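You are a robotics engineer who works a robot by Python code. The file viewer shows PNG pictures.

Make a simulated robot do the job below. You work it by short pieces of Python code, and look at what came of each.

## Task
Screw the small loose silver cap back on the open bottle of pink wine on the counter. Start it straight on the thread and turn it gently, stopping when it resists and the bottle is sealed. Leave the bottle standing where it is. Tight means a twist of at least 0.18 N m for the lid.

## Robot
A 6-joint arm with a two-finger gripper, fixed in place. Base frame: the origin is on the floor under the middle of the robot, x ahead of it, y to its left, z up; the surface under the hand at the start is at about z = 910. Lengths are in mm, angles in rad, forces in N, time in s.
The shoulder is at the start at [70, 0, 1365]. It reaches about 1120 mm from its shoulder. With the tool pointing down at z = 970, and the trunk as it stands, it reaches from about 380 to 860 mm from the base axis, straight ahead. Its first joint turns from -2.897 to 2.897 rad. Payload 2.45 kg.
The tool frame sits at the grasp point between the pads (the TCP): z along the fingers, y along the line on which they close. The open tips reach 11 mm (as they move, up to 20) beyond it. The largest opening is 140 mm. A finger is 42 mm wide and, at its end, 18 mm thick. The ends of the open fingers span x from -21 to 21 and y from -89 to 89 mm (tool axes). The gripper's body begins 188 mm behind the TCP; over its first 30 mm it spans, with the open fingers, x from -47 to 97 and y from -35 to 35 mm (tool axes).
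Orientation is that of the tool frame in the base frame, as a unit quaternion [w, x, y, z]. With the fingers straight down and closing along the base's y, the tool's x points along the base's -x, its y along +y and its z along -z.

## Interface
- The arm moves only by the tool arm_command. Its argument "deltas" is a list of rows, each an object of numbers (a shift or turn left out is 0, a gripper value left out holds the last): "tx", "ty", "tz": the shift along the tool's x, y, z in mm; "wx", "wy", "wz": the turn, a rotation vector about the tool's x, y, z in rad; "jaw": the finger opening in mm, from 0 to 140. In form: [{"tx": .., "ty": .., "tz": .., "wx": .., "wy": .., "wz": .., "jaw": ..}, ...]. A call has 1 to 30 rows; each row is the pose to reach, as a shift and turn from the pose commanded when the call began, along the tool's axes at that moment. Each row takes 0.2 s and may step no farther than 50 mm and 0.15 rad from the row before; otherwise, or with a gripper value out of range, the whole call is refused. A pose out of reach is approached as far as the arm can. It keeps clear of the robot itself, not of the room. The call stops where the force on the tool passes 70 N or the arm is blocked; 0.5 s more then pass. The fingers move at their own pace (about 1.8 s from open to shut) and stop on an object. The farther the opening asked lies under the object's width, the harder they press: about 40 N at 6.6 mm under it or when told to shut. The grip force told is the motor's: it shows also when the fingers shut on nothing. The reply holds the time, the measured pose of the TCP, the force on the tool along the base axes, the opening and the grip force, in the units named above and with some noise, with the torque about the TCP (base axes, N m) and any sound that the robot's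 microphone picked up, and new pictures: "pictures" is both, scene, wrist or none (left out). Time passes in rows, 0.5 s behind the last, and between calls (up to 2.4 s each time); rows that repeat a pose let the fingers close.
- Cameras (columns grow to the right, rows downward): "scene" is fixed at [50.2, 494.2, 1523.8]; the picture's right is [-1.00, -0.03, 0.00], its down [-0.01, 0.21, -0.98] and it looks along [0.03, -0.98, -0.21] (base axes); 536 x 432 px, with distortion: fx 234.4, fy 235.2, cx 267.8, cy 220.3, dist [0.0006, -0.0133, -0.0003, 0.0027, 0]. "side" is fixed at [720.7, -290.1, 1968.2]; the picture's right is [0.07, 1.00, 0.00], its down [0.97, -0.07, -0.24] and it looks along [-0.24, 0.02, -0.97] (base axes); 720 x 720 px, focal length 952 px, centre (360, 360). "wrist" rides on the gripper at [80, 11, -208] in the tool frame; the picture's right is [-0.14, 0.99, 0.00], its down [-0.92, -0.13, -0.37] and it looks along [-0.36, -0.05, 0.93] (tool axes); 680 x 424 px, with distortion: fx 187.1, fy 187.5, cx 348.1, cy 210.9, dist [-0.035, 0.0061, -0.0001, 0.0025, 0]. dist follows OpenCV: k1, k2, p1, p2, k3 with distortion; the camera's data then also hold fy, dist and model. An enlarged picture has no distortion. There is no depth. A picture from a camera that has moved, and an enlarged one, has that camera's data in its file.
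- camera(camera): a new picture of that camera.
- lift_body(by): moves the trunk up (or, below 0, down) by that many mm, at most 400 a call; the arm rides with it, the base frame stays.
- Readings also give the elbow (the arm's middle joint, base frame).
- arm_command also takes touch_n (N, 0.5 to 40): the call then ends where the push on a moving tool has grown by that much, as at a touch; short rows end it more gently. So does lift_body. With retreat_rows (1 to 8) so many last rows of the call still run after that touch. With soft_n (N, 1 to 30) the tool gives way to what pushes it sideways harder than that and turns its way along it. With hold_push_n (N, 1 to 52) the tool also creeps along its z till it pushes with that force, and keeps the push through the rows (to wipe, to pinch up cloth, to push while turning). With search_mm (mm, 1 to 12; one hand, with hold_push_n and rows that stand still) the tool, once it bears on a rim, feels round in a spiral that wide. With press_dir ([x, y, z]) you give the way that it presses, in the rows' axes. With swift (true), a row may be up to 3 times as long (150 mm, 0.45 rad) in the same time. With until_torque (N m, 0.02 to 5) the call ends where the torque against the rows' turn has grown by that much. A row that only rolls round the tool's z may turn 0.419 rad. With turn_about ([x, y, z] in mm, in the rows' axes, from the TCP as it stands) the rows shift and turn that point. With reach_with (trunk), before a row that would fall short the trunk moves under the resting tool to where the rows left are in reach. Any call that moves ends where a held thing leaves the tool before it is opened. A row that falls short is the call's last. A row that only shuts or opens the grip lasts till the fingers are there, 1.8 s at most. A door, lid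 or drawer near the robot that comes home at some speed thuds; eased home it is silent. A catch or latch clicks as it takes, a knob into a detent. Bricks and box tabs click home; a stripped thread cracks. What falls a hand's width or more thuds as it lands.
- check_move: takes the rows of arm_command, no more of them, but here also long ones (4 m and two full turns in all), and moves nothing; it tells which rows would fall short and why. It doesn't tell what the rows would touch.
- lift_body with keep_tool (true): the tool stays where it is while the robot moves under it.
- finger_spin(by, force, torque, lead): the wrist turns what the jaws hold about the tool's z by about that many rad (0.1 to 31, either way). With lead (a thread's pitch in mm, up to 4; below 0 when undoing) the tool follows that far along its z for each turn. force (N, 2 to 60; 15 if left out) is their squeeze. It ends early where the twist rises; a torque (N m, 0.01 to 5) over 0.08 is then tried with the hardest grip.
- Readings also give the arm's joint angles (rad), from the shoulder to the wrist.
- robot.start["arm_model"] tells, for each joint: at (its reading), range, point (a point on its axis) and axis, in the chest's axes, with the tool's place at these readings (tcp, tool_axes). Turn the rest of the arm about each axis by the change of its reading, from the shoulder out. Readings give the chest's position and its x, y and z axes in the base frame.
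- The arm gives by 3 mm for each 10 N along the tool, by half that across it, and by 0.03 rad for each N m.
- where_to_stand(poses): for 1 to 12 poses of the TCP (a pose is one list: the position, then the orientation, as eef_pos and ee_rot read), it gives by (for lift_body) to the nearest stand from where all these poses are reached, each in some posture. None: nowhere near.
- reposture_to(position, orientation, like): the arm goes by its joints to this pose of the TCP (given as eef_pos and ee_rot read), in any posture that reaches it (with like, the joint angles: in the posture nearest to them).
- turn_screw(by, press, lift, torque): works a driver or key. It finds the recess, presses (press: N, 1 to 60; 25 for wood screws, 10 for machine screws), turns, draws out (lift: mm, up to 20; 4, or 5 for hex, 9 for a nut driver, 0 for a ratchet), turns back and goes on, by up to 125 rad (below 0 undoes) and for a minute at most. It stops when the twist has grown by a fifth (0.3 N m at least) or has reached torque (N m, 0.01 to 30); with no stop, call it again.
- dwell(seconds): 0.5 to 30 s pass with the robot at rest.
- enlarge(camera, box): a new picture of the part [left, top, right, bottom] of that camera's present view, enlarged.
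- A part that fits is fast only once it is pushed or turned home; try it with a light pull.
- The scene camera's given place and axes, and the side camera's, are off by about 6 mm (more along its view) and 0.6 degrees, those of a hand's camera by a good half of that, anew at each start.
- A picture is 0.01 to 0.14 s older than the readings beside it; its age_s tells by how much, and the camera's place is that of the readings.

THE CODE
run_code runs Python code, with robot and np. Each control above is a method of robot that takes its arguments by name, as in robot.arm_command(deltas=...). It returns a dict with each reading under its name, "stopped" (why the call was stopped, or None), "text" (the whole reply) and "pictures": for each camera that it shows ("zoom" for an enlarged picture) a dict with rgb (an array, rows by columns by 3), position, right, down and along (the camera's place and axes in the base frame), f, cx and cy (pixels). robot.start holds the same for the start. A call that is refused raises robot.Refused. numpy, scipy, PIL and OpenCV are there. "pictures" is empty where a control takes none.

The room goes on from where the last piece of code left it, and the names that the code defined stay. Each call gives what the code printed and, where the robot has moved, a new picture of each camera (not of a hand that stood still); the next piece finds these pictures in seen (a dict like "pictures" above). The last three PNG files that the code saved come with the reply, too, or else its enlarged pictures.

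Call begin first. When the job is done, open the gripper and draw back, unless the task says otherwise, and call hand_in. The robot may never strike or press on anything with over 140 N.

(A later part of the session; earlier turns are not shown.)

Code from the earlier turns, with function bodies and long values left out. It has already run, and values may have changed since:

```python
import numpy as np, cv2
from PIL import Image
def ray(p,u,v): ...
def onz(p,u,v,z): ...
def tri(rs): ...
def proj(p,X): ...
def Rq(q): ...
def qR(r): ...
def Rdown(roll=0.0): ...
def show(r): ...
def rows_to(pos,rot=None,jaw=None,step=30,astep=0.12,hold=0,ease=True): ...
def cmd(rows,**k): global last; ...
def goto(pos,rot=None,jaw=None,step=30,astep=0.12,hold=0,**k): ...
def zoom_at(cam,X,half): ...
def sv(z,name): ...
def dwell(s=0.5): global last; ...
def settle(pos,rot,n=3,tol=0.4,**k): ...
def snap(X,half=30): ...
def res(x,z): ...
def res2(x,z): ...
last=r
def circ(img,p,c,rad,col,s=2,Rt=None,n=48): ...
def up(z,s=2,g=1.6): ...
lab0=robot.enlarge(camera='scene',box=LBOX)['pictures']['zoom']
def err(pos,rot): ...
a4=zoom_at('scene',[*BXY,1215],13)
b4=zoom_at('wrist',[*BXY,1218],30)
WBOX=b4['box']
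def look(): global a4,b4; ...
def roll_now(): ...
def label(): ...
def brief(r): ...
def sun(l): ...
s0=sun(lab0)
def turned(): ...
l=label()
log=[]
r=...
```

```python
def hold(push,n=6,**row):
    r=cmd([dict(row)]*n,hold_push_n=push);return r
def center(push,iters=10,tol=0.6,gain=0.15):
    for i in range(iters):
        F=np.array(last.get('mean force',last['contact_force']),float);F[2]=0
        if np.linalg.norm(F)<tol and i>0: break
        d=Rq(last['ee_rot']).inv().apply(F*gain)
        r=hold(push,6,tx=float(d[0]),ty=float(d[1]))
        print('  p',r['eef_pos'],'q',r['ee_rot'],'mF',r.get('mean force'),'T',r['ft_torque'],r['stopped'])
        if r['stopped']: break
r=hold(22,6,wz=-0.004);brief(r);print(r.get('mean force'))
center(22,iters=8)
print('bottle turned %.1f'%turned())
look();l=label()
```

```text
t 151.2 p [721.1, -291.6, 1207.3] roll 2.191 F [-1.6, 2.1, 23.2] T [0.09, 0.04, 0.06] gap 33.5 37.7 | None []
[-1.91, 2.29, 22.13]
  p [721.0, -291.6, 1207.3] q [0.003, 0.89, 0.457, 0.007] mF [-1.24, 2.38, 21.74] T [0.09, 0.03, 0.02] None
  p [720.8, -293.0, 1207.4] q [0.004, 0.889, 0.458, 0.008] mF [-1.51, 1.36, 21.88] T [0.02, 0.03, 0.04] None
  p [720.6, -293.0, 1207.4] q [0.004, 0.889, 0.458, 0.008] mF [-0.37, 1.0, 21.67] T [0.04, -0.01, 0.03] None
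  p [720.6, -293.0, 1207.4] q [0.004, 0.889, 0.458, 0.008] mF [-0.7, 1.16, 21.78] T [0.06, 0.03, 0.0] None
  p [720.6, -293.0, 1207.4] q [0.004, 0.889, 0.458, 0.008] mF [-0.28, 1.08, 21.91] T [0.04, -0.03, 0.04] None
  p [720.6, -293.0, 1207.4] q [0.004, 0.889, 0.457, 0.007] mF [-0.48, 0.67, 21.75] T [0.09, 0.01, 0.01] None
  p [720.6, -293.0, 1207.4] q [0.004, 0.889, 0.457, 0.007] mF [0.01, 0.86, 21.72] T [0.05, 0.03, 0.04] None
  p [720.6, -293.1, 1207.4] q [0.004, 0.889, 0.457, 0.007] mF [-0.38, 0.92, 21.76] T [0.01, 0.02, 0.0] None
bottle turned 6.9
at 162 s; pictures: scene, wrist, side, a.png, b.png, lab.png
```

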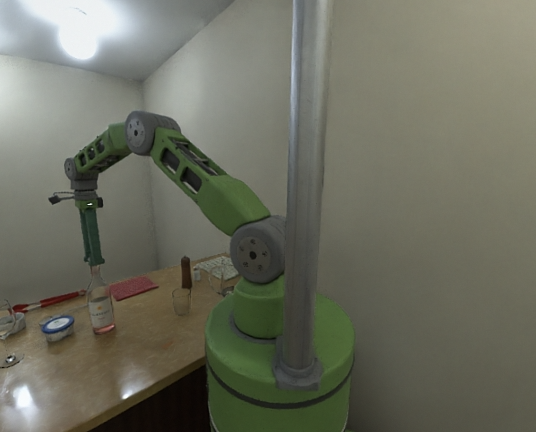

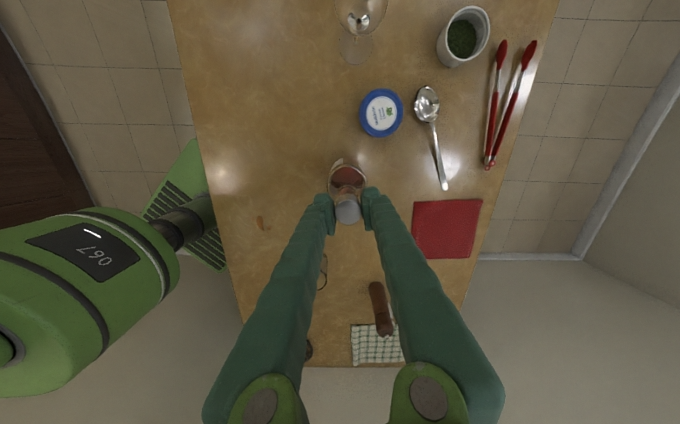

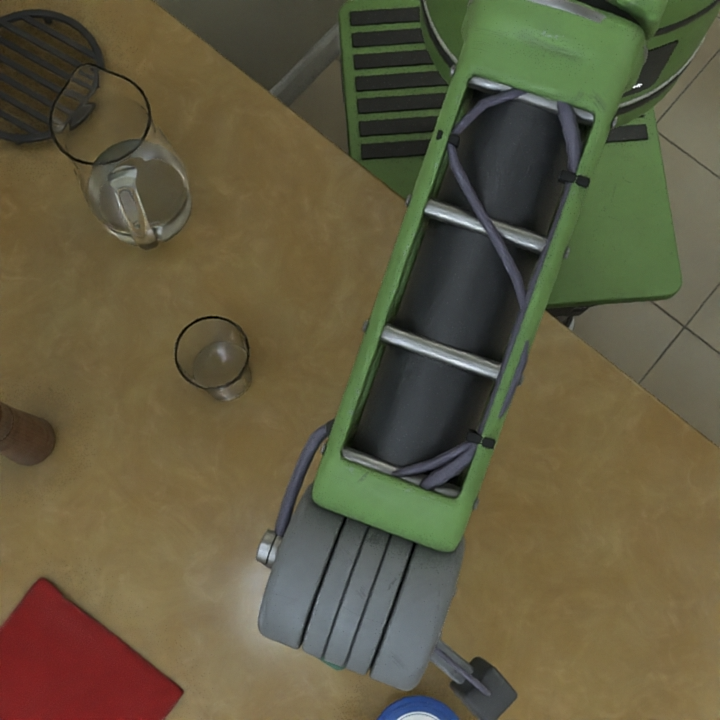

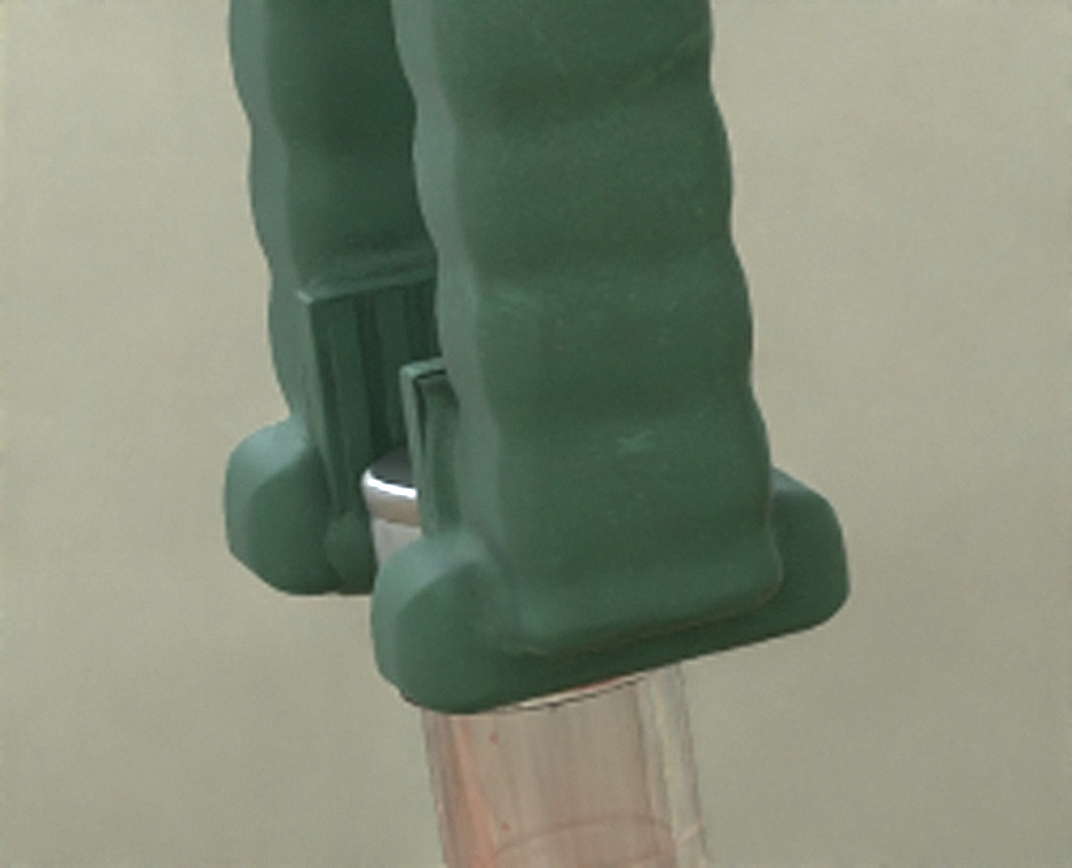

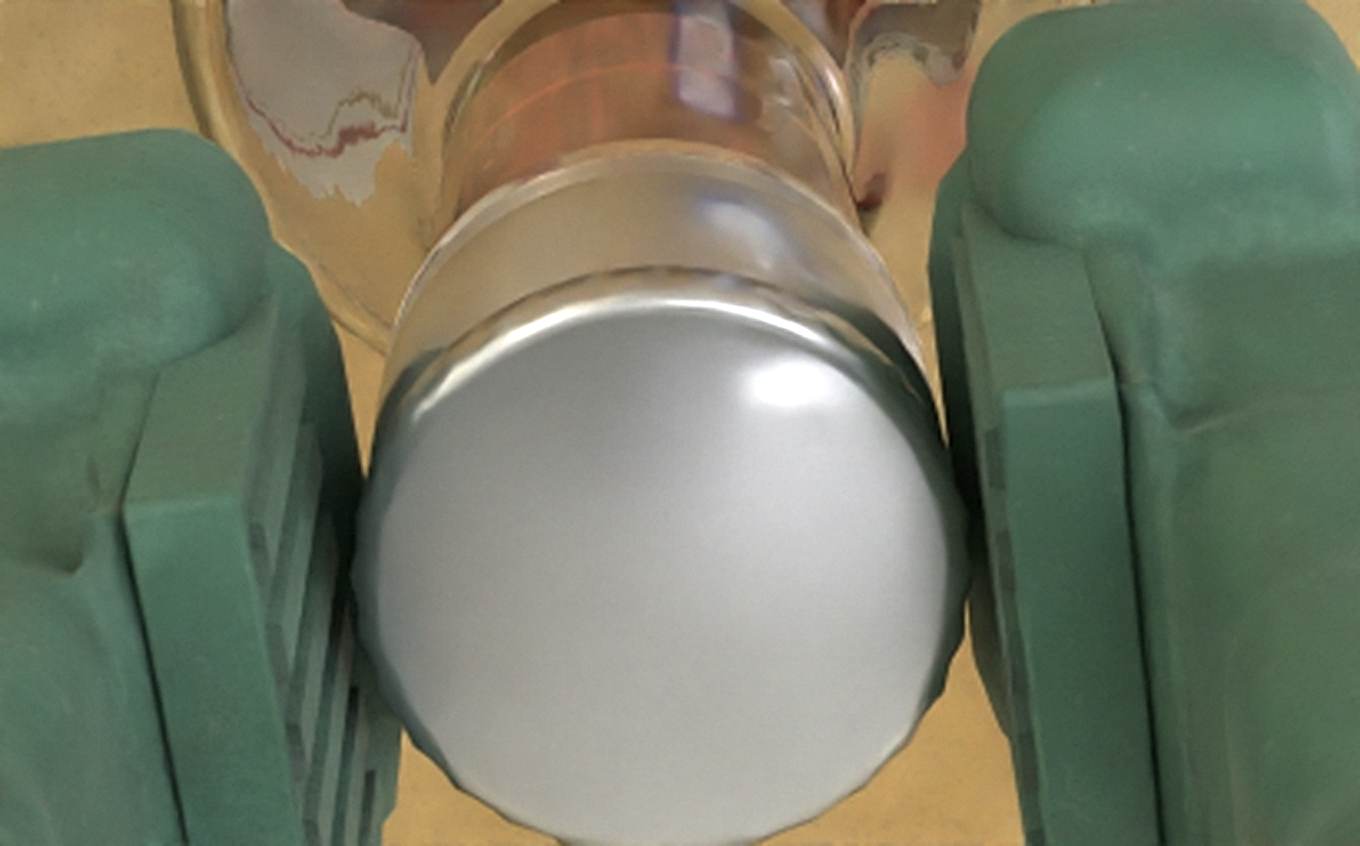

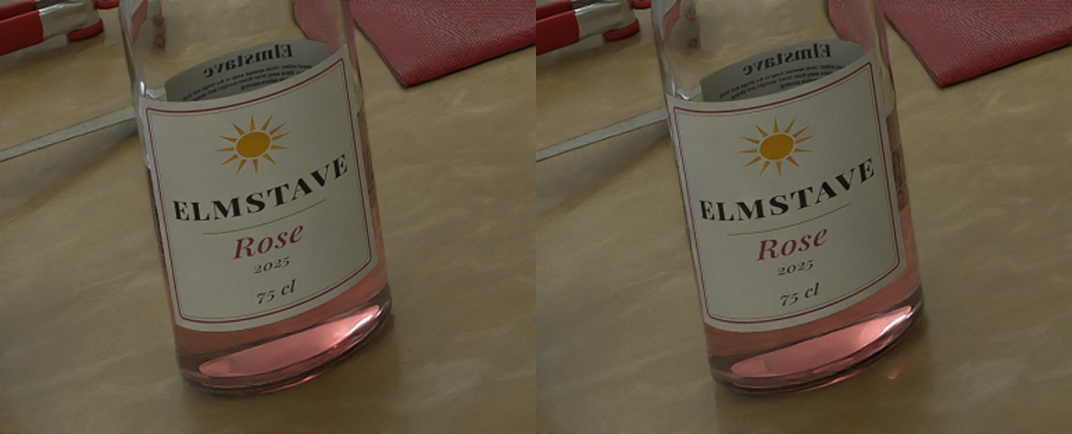

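```python
r=hold(30,6);brief(r);print(r.get('mean force'))
center(30,iters=3)
r=hold(38,6);brief(r);print(r.get('mean force'))
center(38,iters=6,tol=0.7)
t0=turned();print('bottle turned %.1f'%t0)
def twist(push,dw,gain=0.12):
    F=np.array(last.get('mean force',last['contact_force']),float);F[2]=0
    d=Rq(last['ee_rot']).inv().apply(F*gain)
    r=hold(push,4,tx=float(d[0]),ty=float(d[1]),wz=dw)
    tn=turned()
    print('roll %.3f'%roll_now(),'p',r['eef_pos'],'mF',r.get('mean force'),'T',r['ft_torque'],'gap',r['finger_gap'],'bottle %.1f'%tn,r['stopped'],[l for l in r['text'].split('\n') if any(w in l.lower() for w in('sound','heard','click','crack','thud'))])
    return r,tn
for k in range(10):
    r,tn=twist(38,0.005)
    if r['stopped'] or tn-t0>2.5 or r['ft_torque'][2]>0.25: break
```

```text
t 163.9 p [720.6, -293.0, 1207.3] roll 2.191 F [-0.9, -0.6, 30.4] T [0.05, 0.04, 0.03] gap 33.5 38.5 | None []
[-0.42, 0.26, 28.89]
  p [720.6, -293.0, 1207.3] q [0.004, 0.889, 0.457, 0.01] mF [-0.28, -0.09, 29.74] T [0.03, 0.02, 0.02] None
t 166.8 p [721.1, -292.9, 1200.7] roll 2.189 F [0.0, 0.6, 33.3] T [0.02, 0.02, 0.02] gap 33.5 38.4 | None []
[-0.48, 0.15, 33.44]
  p [722.7, -293.8, 1193.5] q [0.004, 0.89, 0.456, 0.01] mF [-0.29, -0.49, 34.38] T [0.08, 0.03, -0.05] None
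bottle turned 7.0
roll 2.189 p [721.8, -291.4, 1191.4] mF [-0.38, -0.36, 35.6] T [0.13, 0.16, 0.02] gap 31.0 bottle 7.1 None []
roll 2.196 p [721.8, -291.4, 1191.1] mF [-0.09, 0.43, 37.21] T [0.14, 0.14, 0.07] gap 31.0 bottle 7.1 None []
roll 2.199 p [722.3, -291.8, 1189.2] mF [-0.54, -0.36, 37.12] T [0.16, 0.22, 0.05] gap 31.0 bottle 7.1 None []
roll 2.201 p [722.3, -292.0, 1188.9] mF [-0.35, 0.03, 37.27] T [0.16, 0.16, 0.01] gap 31.0 bottle 7.1 None []
roll 2.206 p [721.5, -292.0, 1189.5] mF [-0.07, 0.16, 37.82] T [0.15, 0.17, 0.09] gap 31.1 bottle 7.1 None []
roll 2.206 p [721.5, -292.0, 1189.2] mF [-0.42, -0.9, 38.31] T [0.22, 0.16, 0.05] gap 30.5 bottle 7.2 None []
roll 2.215 p [722.6, -292.5, 1188.9] mF [-0.08, 0.31, 37.89] T [0.17, 0.2, 0.03] gap 31.2 bottle 7.2 None []
roll 2.223 p [722.5, -292.6, 1188.4] mF [-0.25, 0.32, 37.42] T [0.12, 0.17, 0.08] gap 31.0 bottle 7.2 None []
roll 2.231 p [722.0, -292.0, 1188.9] mF [-0.23, -0.17, 37.49] T [0.12, 0.17, 0.07] gap 31.2 bottle 7.3 None []
roll 2.233 p [722.0, -292.0, 1188.7] mF [-0.29, -0.65, 37.36] T [0.15, 0.16, 0.02] gap 31.2 bottle 7.3 None []
at 179 s; pictures: scene, wrist, side, lab.png
```

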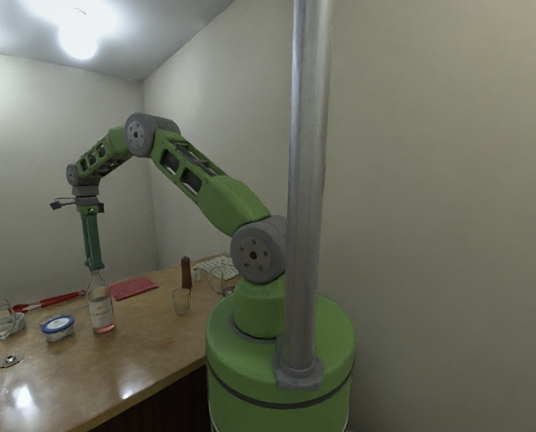

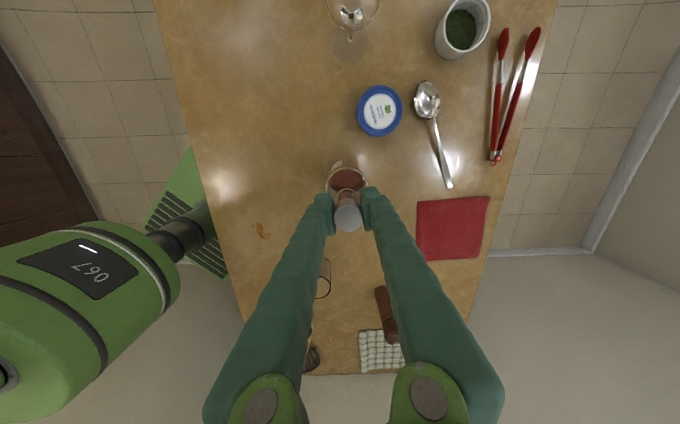

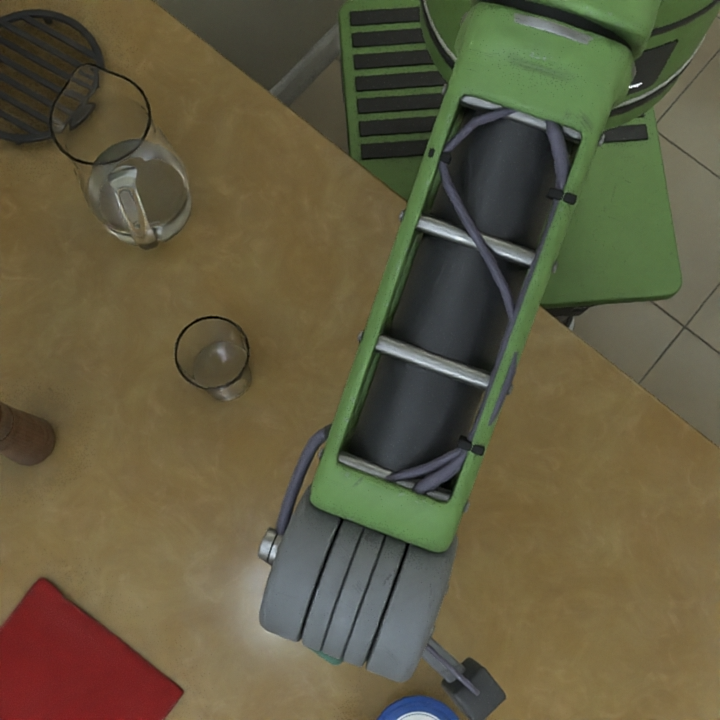

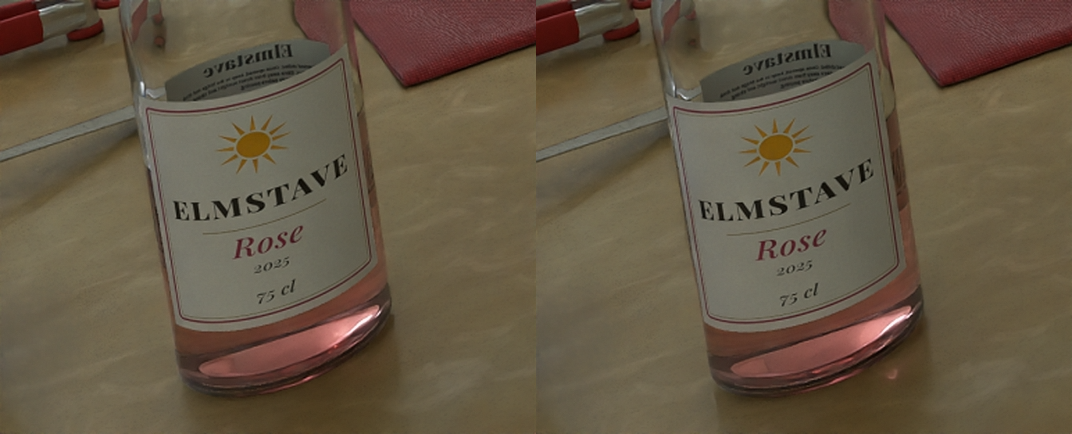

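```python
r=hold(15,6);brief(r)
r=hold(3,8);brief(r)
r=hold(1,8);brief(r)
look()
Image.fromarray(up(a4)).save('a0.png')
r=cmd([dict(jaw=50)]*3);brief(r)
r=dwell(1);brief(r)
look()
print('bottle %.1f'%turned())
Image.fromarray(up(a4)).save('a.png');Image.fromarray(up(b4)).save('b.png')
```

```text
t 180.7 p [722.0, -291.8, 1188.7] roll 2.234 F [0.8, -1.2, 15.9] T [0.1, -0.06, -0.02] gap 31.2 24.5 | None []
t 182.7 p [721.6, -292.0, 1188.8] roll 2.234 F [1.6, 0.5, 4.4] T [0.01, -0.25, -0.05] gap 31.2 24.8 | None []
t 184.7 p [720.0, -292.7, 1187.7] roll 2.233 F [1.9, 0.8, 0.7] T [-0.06, -0.28, -0.01] gap 31.2 24.5 | None []
t 185.8 p [720.6, -292.0, 1187.7] roll 2.236 F [-0.4, 0.1, 0.6] T [0.01, -0.01, 0.0] gap 49.7 0.1 | None []
t 186.8 p [720.6, -292.0, 1187.7] roll 2.234 F [0.6, -0.2, 0.2] T [0.0, 0.0, -0.01] gap 49.7 0.1 | None []
bottle 6.6
at 187 s; pictures: scene, wrist, side, lab.png, a.png, b.png
```

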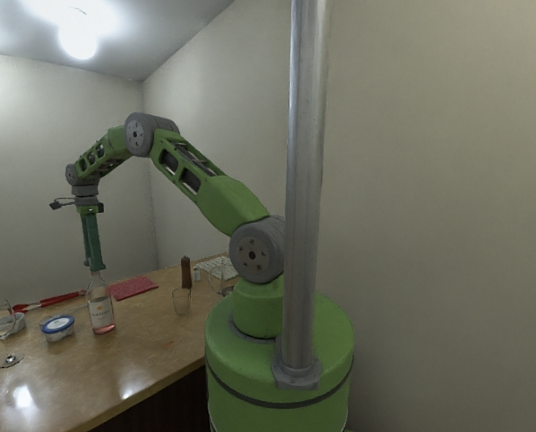

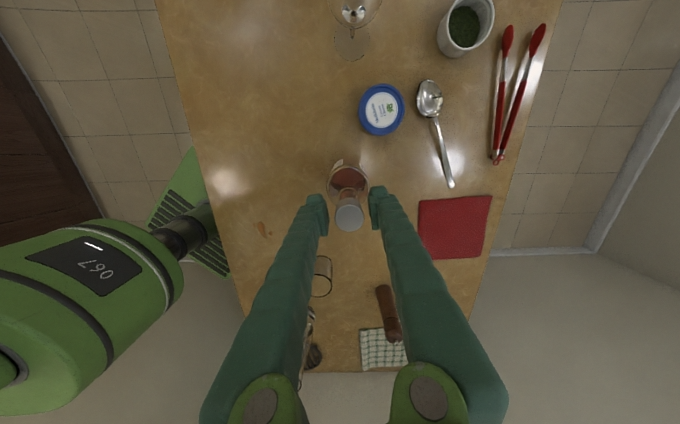

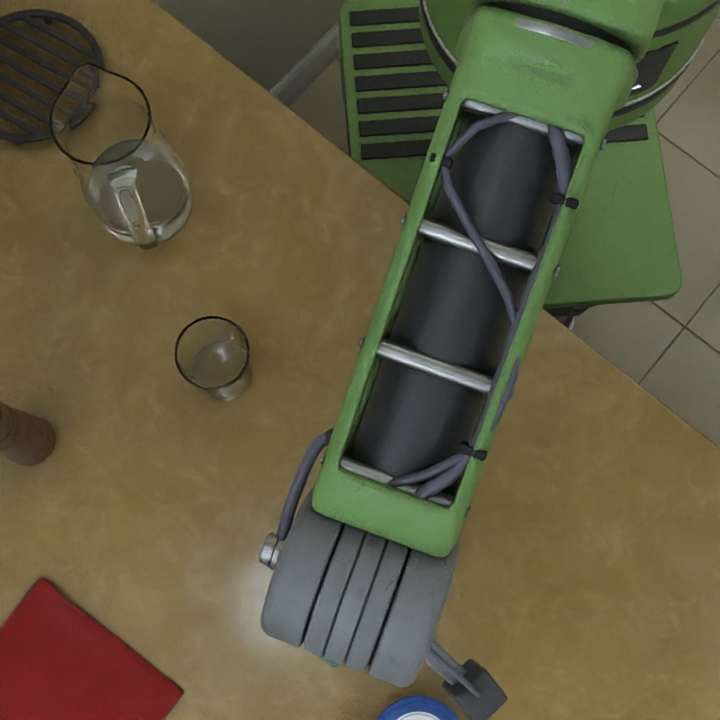

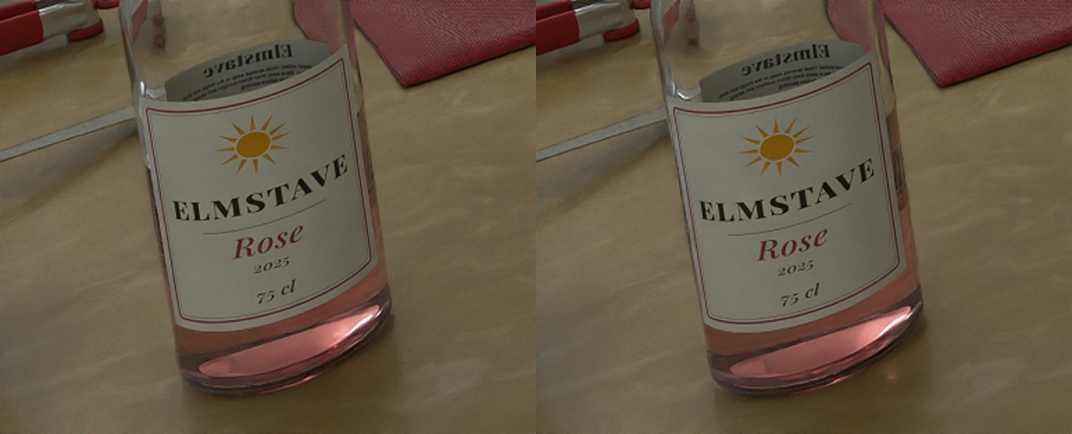

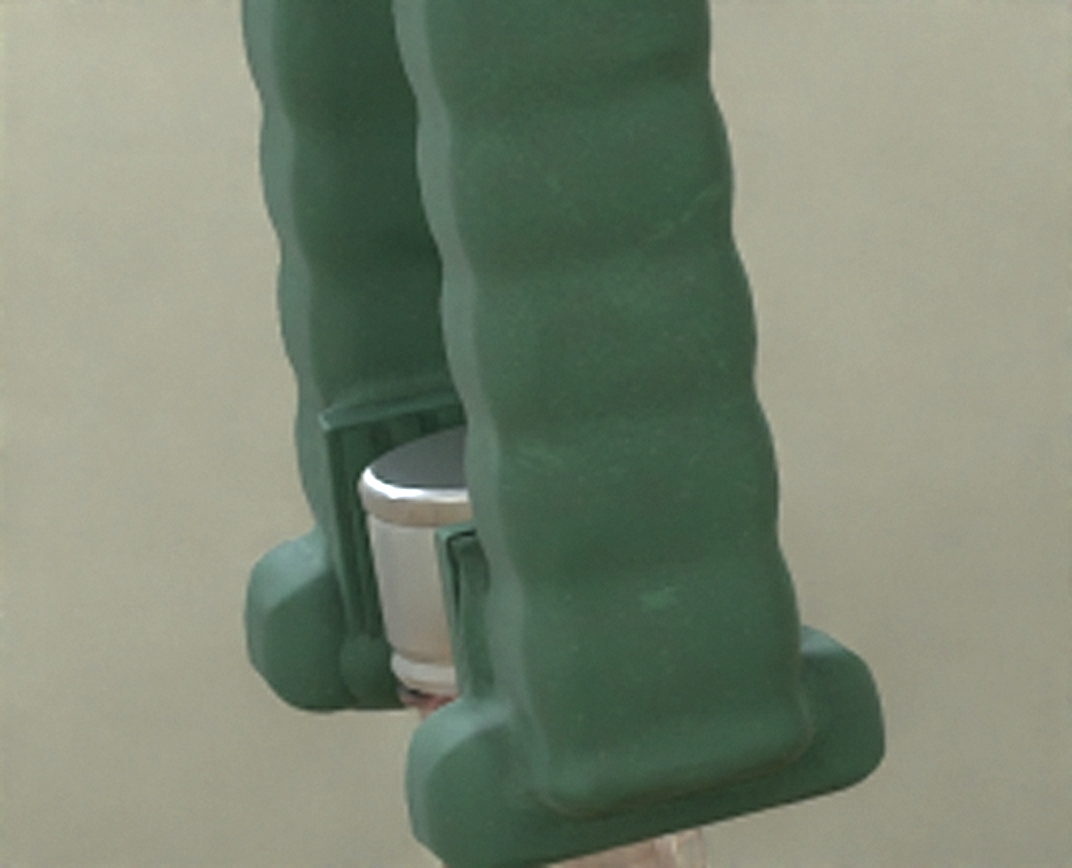

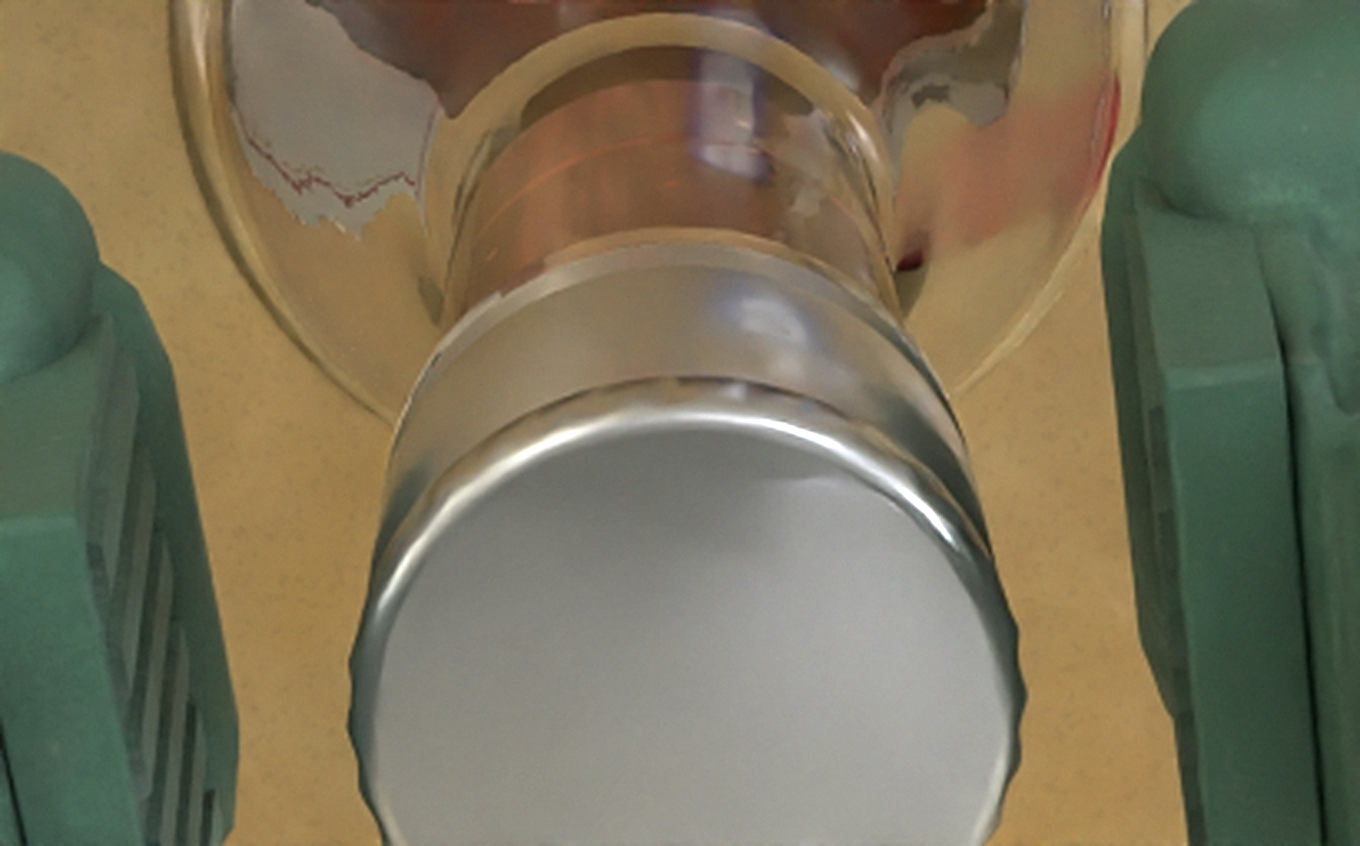

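```python
BXY=np.array([720.8,-292.6])
r=goto([*BXY,1240],Rdown(2.234),step=8,touch_n=5);brief(r)
r=goto([*BXY,1240],Rdown(0.865),astep=0.12,hold=2);brief(r)
r=goto([*BXY,1206],Rdown(0.865),step=4,hold=2,touch_n=4);brief(r)
r=dwell(1);brief(r);err([*BXY,1206],Rdown(0.865))
look()
```

```text
t 189.3 p [721.1, -293.5, 1240.9] roll 2.237 F [0.8, -0.8, 0.3] T [0.04, 0.01, 0.03] gap 49.7 0.0 | None []
t 192.1 p [720.4, -291.0, 1239.1] roll 0.862 F [0.6, 0.0, -0.2] T [0.0, -0.07, 0.0] gap 49.7 0.1 | None []
t 194.5 p [721.0, -292.6, 1204.4] roll 0.872 F [-1.0, 0.2, -0.1] T [-0.02, -0.01, 0.01] gap 49.7 0.0 | None []
t 195.5 p [721.2, -292.6, 1204.7] roll 0.872 F [0.8, -0.1, 0.4] T [-0.01, 0.0, -0.02] gap 49.7 0.2 | None []
err [ 0.4  0.  -1.3] [-0.0027 -0.001  -0.0068]
at 196 s; pictures: scene, wrist, side, a.png, b.png
```

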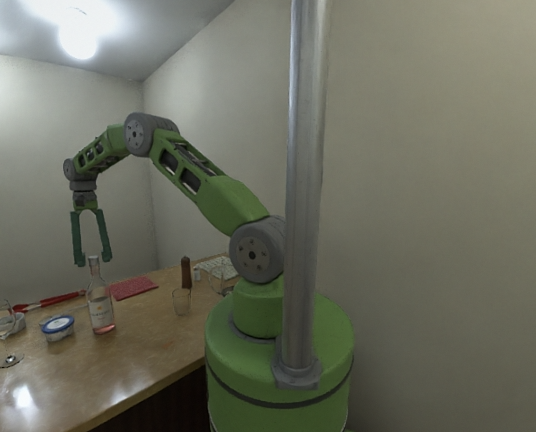

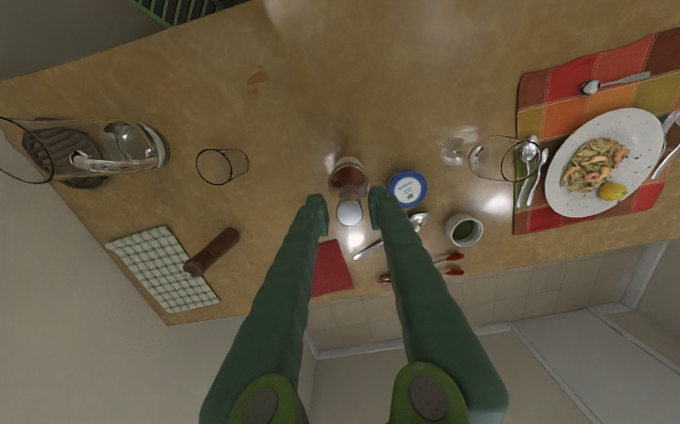

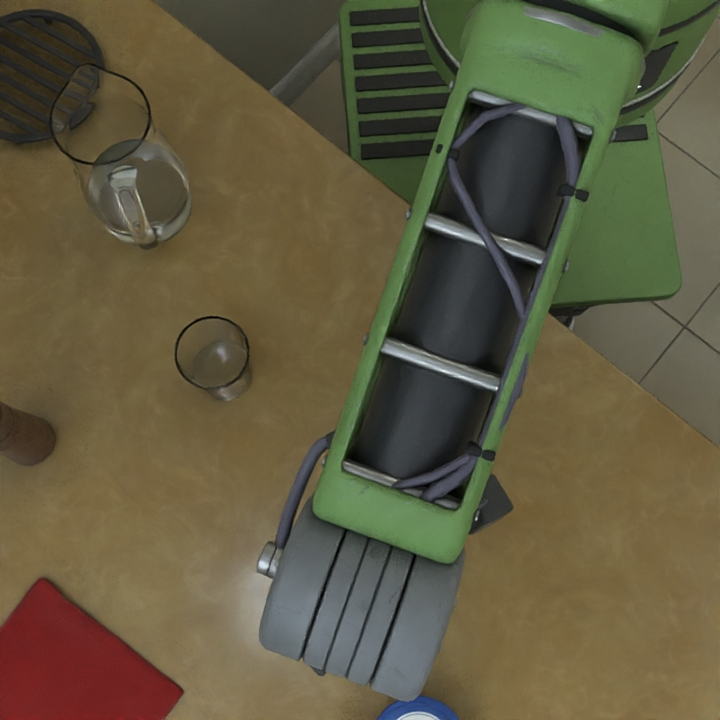

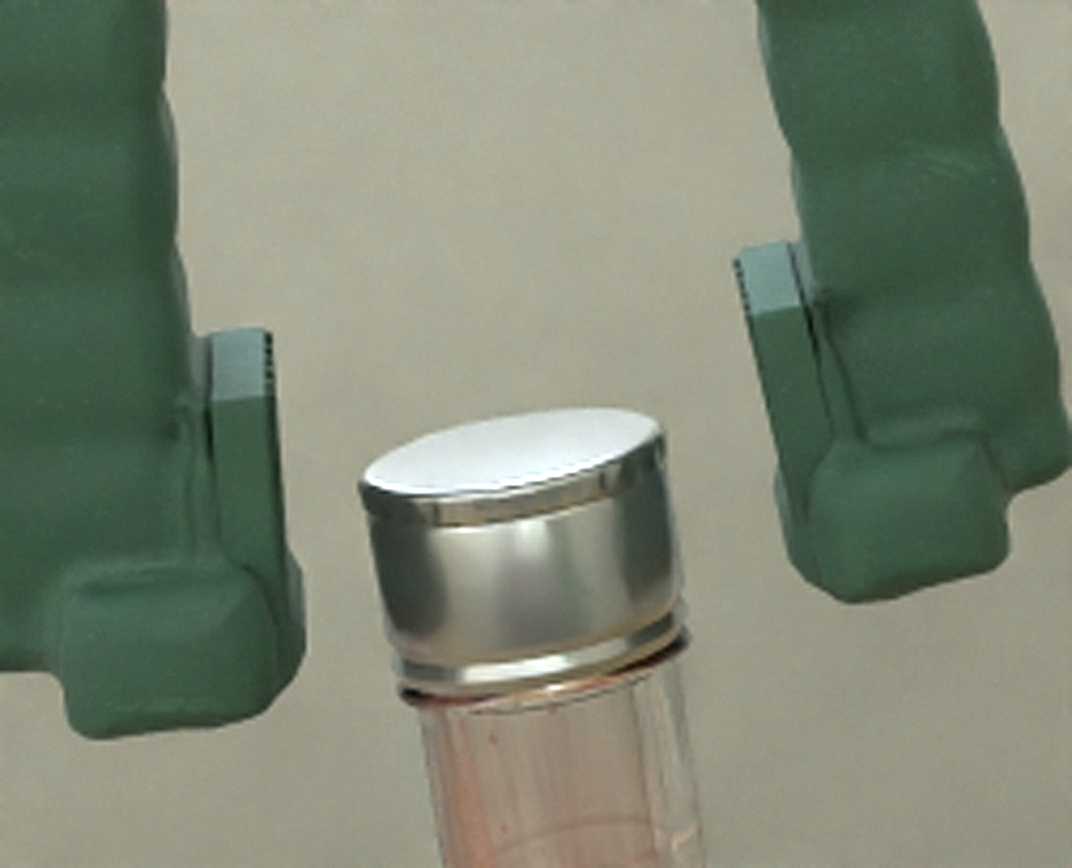

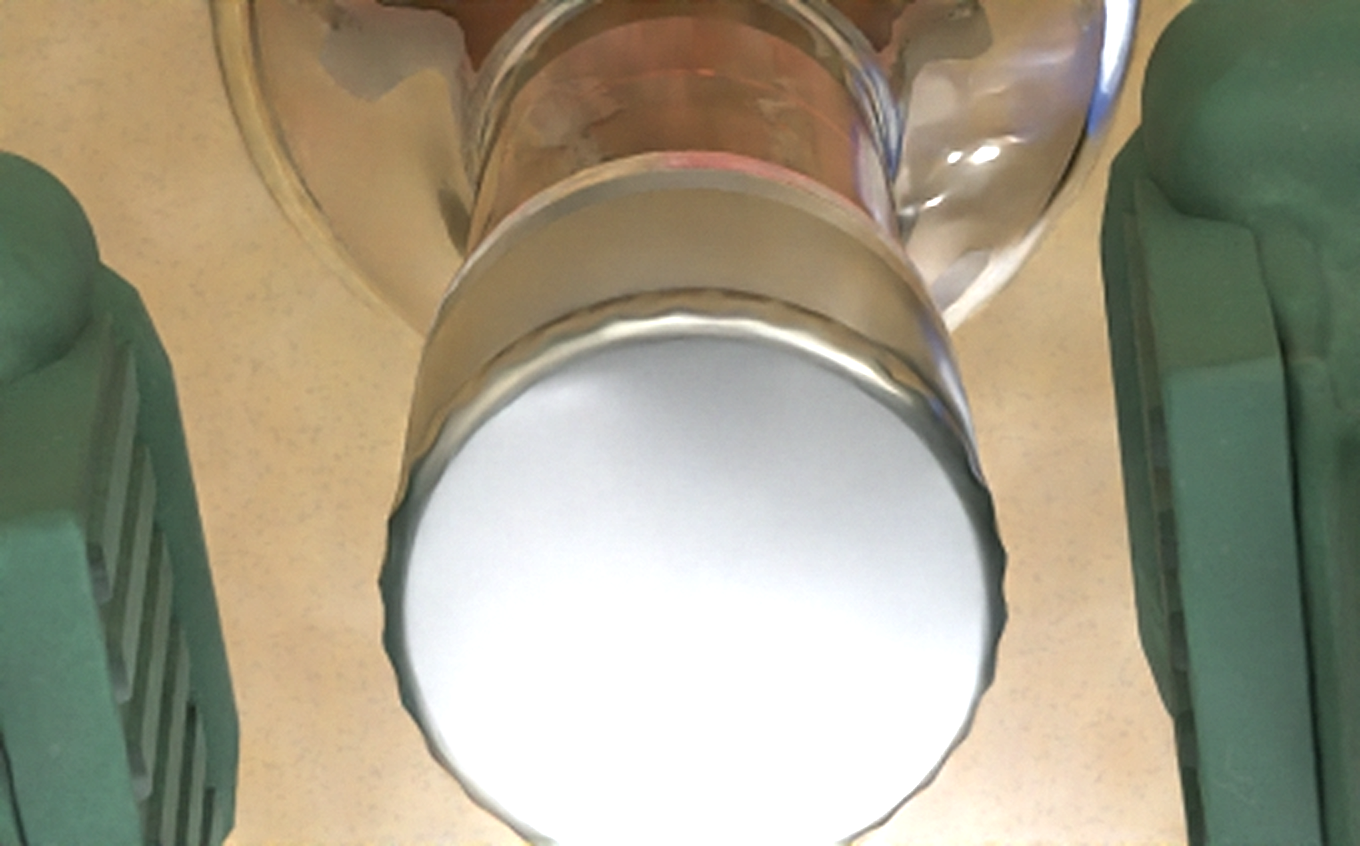

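```python
r=cmd([dict(ty=0.8,tz=-0.7),dict(ty=1.6,tz=-1.5),dict(ty=1.6,tz=-1.5)]);r=dwell(1);brief(r)
b=robot.enlarge(camera='wrist',box=WBOX)['pictures']['zoom'];Image.fromarray(up(b)).save('b0.png')
r=cmd([dict(jaw=38)]*2);brief(r)
r=cmd([dict(jaw=18)]*4);brief(r)
r=dwell(1);brief(r);print(r.get('mean force'))
look()
```

```text
t 197.2 p [721.9, -292.1, 1207.3] roll 0.872 F [-0.5, -0.2, -0.2] T [0.01, 0.0, 0.03] gap 49.7 0.1 | None []
t 198.2 p [721.9, -292.1, 1207.3] roll 0.872 F [0.8, -0.4, 0.2] T [-0.02, 0.04, 0.03] gap 37.9 0.0 | None []
t 200.0 p [722.4, -291.7, 1207.2] roll 0.873 F [0.0, 1.1, 0.1] T [0.03, -0.01, 0.0] gap 33.0 39.5 | None []
t 201.0 p [722.4, -291.7, 1207.2] roll 0.873 F [1.1, 0.9, 0.6] T [-0.01, 0.01, -0.02] gap 33.0 39.7 | None []
[0.82, 0.4, 0.19]
at 201 s; pictures: scene, wrist, side, b0.png, a.png, b.png
```

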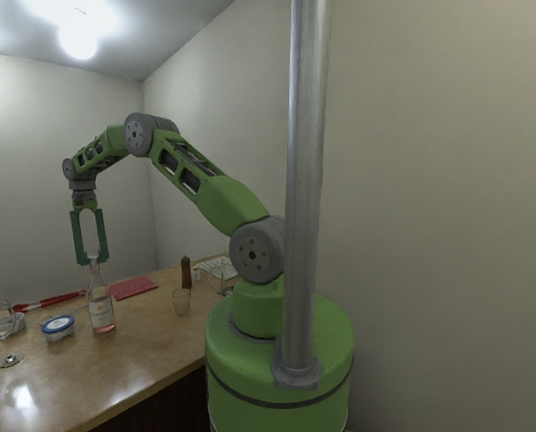

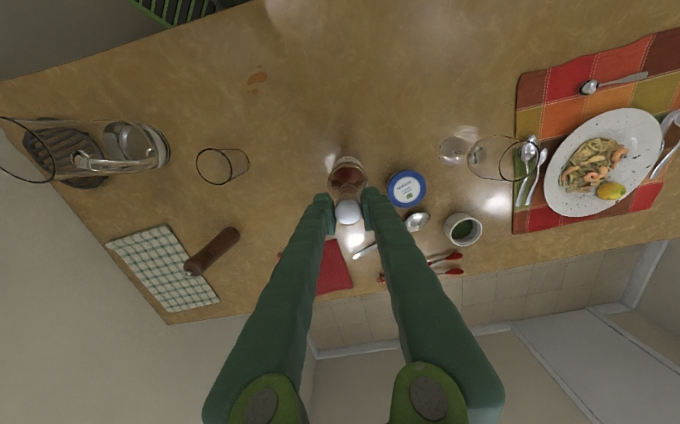

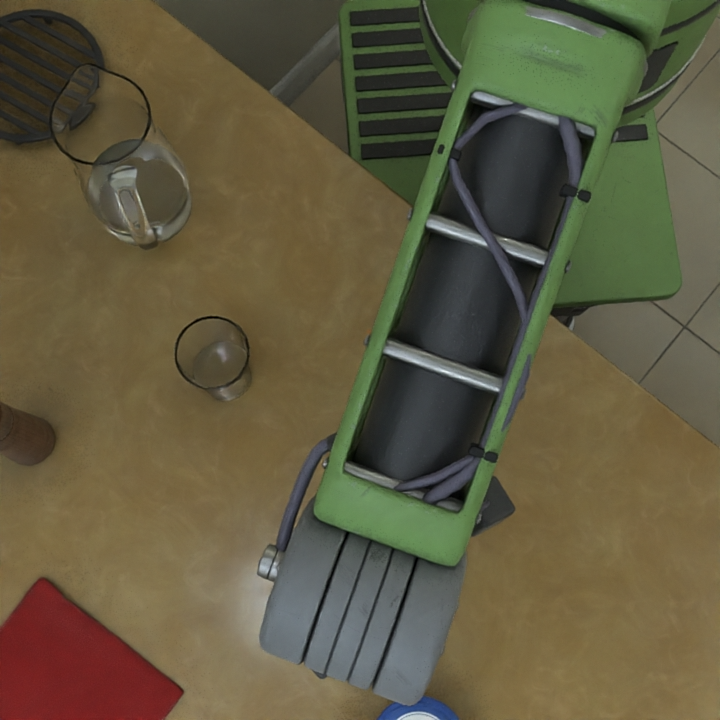

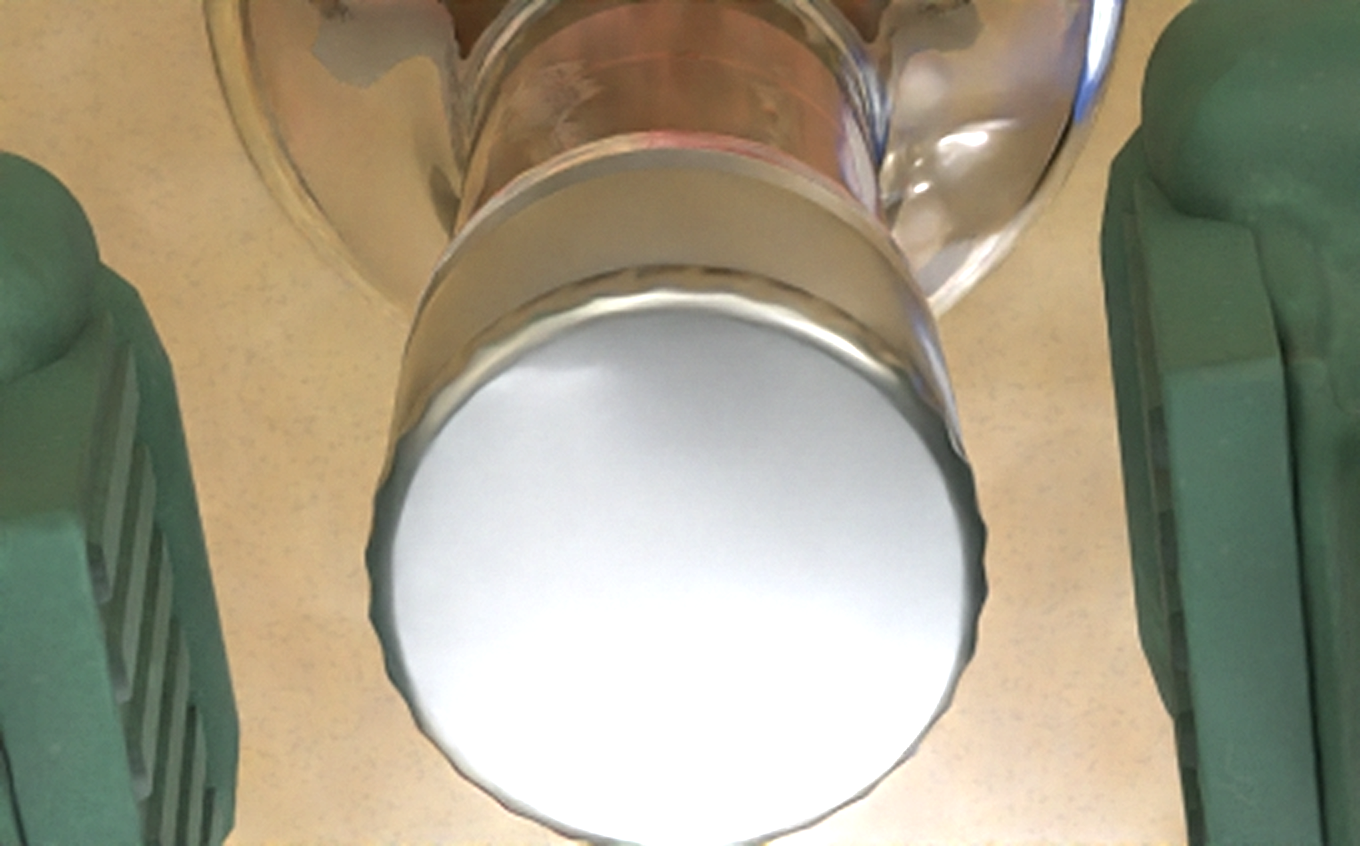

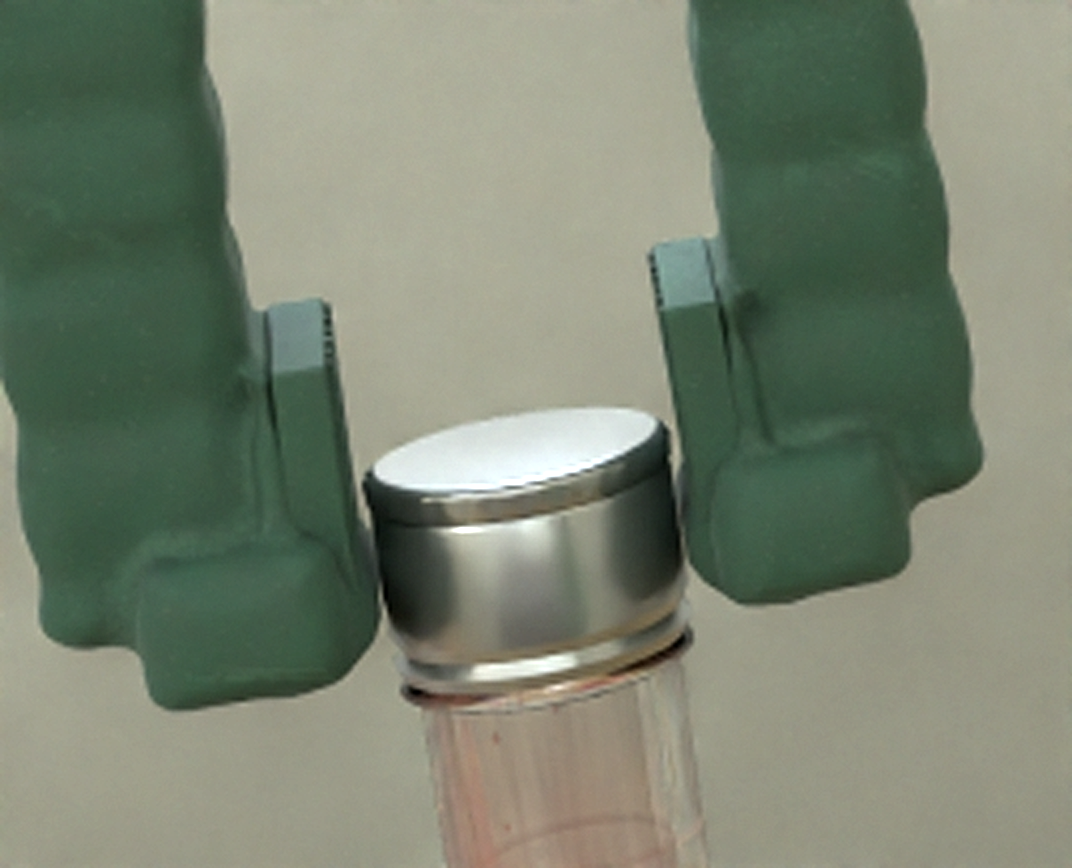

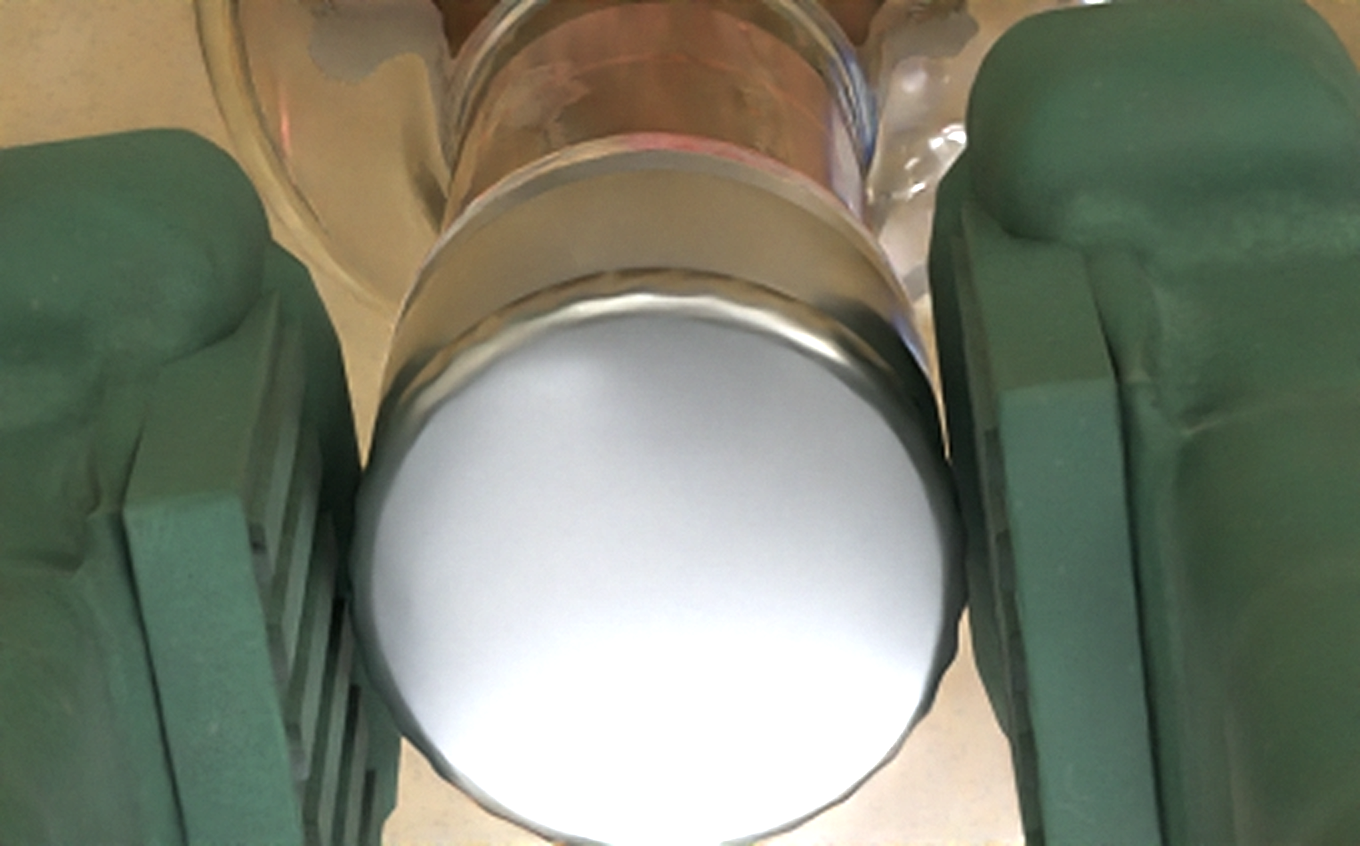

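```python
r=hold(12,6);brief(r);print(r.get('mean force'))
center(12,iters=3)
r=hold(24,6);brief(r);print(r.get('mean force'))
center(24,iters=8,tol=0.5,gain=0.2)
t0=turned();z0=last['eef_pos'][2];print('bottle turned %.1f'%t0)
for k in range(12):
    r,tn=twist(24,0.005,gain=0.2)
    if r['stopped'] or tn-t0>2.0 or r['ft_torque'][2]>0.25 or z0-r['eef_pos'][2]>2.5: break
```

```text
t 202.4 p [722.4, -291.8, 1207.2] roll 0.875 F [0.5, 0.5, 10.8] T [-0.02, 0.08, -0.02] gap 33.0 40.0 | None []
[0.07, 1.0, 10.4]
  p [722.4, -291.8, 1207.2] q [0.001, 0.423, 0.906, -0.002] mF [-0.31, 0.95, 11.69] T [-0.06, 0.08, 0.01] None
  p [722.4, -291.8, 1207.2] q [0.002, 0.423, 0.906, -0.002] mF [-0.24, 0.57, 11.94] T [-0.02, 0.05, 0.03] None
  p [722.4, -291.8, 1207.2] q [0.002, 0.423, 0.906, -0.002] mF [-0.46, 0.58, 12.07] T [-0.04, 0.07, 0.01] None
t 208.0 p [722.4, -291.8, 1207.1] roll 0.875 F [-1.3, 0.5, 24.1] T [-0.02, 0.1, 0.0] gap 33.0 39.9 | None []
[-0.68, 0.75, 21.68]
  p [722.4, -291.8, 1207.1] q [0.004, 0.423, 0.906, -0.003] mF [-0.66, 1.01, 23.33] T [0.03, 0.09, -0.04] None
  p [722.2, -291.7, 1207.1] q [0.005, 0.423, 0.906, -0.001] mF [1.72, -0.54, 24.1] T [-0.06, 0.08, -0.01] None
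  p [722.4, -291.8, 1207.1] q [0.004, 0.423, 0.906, -0.001] mF [-0.22, 0.0, 23.7] T [0.01, 0.06, 0.03] None
bottle turned 6.7
roll 0.873 p [722.4, -291.8, 1207.1] mF [-0.56, -0.79, 23.65] T [-0.01, 0.09, 0.0] gap 33.0 bottle 6.7 None []
roll 0.878 p [722.4, -291.8, 1207.1] mF [1.04, 0.16, 23.64] T [0.06, 0.03, 0.14] gap 33.0 bottle 6.6 None []
roll 0.878 p [722.5, -291.8, 1207.1] mF [-0.62, 0.32, 23.51] T [0.05, -0.03, 0.11] gap 33.0 bottle 6.7 None []
roll 0.885 p [722.4, -291.8, 1207.0] mF [0.17, -0.01, 23.27] T [-0.05, 0.07, 0.2] gap 33.0 bottle 6.7 None []
roll 0.885 p [722.4, -291.8, 1207.0] mF [-0.55, 1.28, 23.54] T [-0.07, 0.09, 0.15] gap 33.0 bottle 6.8 None []
roll 0.897 p [722.4, -291.7, 1207.0] mF [0.18, -0.88, 23.45] T [-0.09, 0.08, 0.19] gap 33.0 bottle 6.9 None []
roll 0.899 p [722.4, -291.7, 1207.0] mF [0.1, -0.51, 24.08] T [-0.02, 0.08, 0.16] gap 33.0 bottle 6.9 None []
roll 0.902 p [722.3, -291.8, 1207.0] mF [0.27, 0.16, 24.11] T [0.07, -0.02, 0.18] gap 33.0 bottle 6.9 None []
roll 0.908 p [722.5, -291.6, 1206.9] mF [-1.28, 1.0, 24.09] T [0.1, -0.03, 0.21] gap 33.0 bottle 7.1 None []
roll 0.918 p [722.3, -291.7, 1206.9] mF [1.61, -0.35, 23.6] T [-0.07, 0.03, 0.2] gap 33.0 bottle 7.0 None []
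roll 0.920 p [722.5, -291.8, 1206.9] mF [-0.89, -0.72, 24.01] T [-0.04, 0.03, 0.19] gap 33.0 bottle 7.2 None []
roll 0.923 p [722.5, -291.9, 1206.9] mF [0.15, 0.25, 23.94] T [0.1, -0.01, 0.2] gap 33.0 bottle 7.2 None []
at 224 s; pictures: scene, wrist, side, lab.png
```

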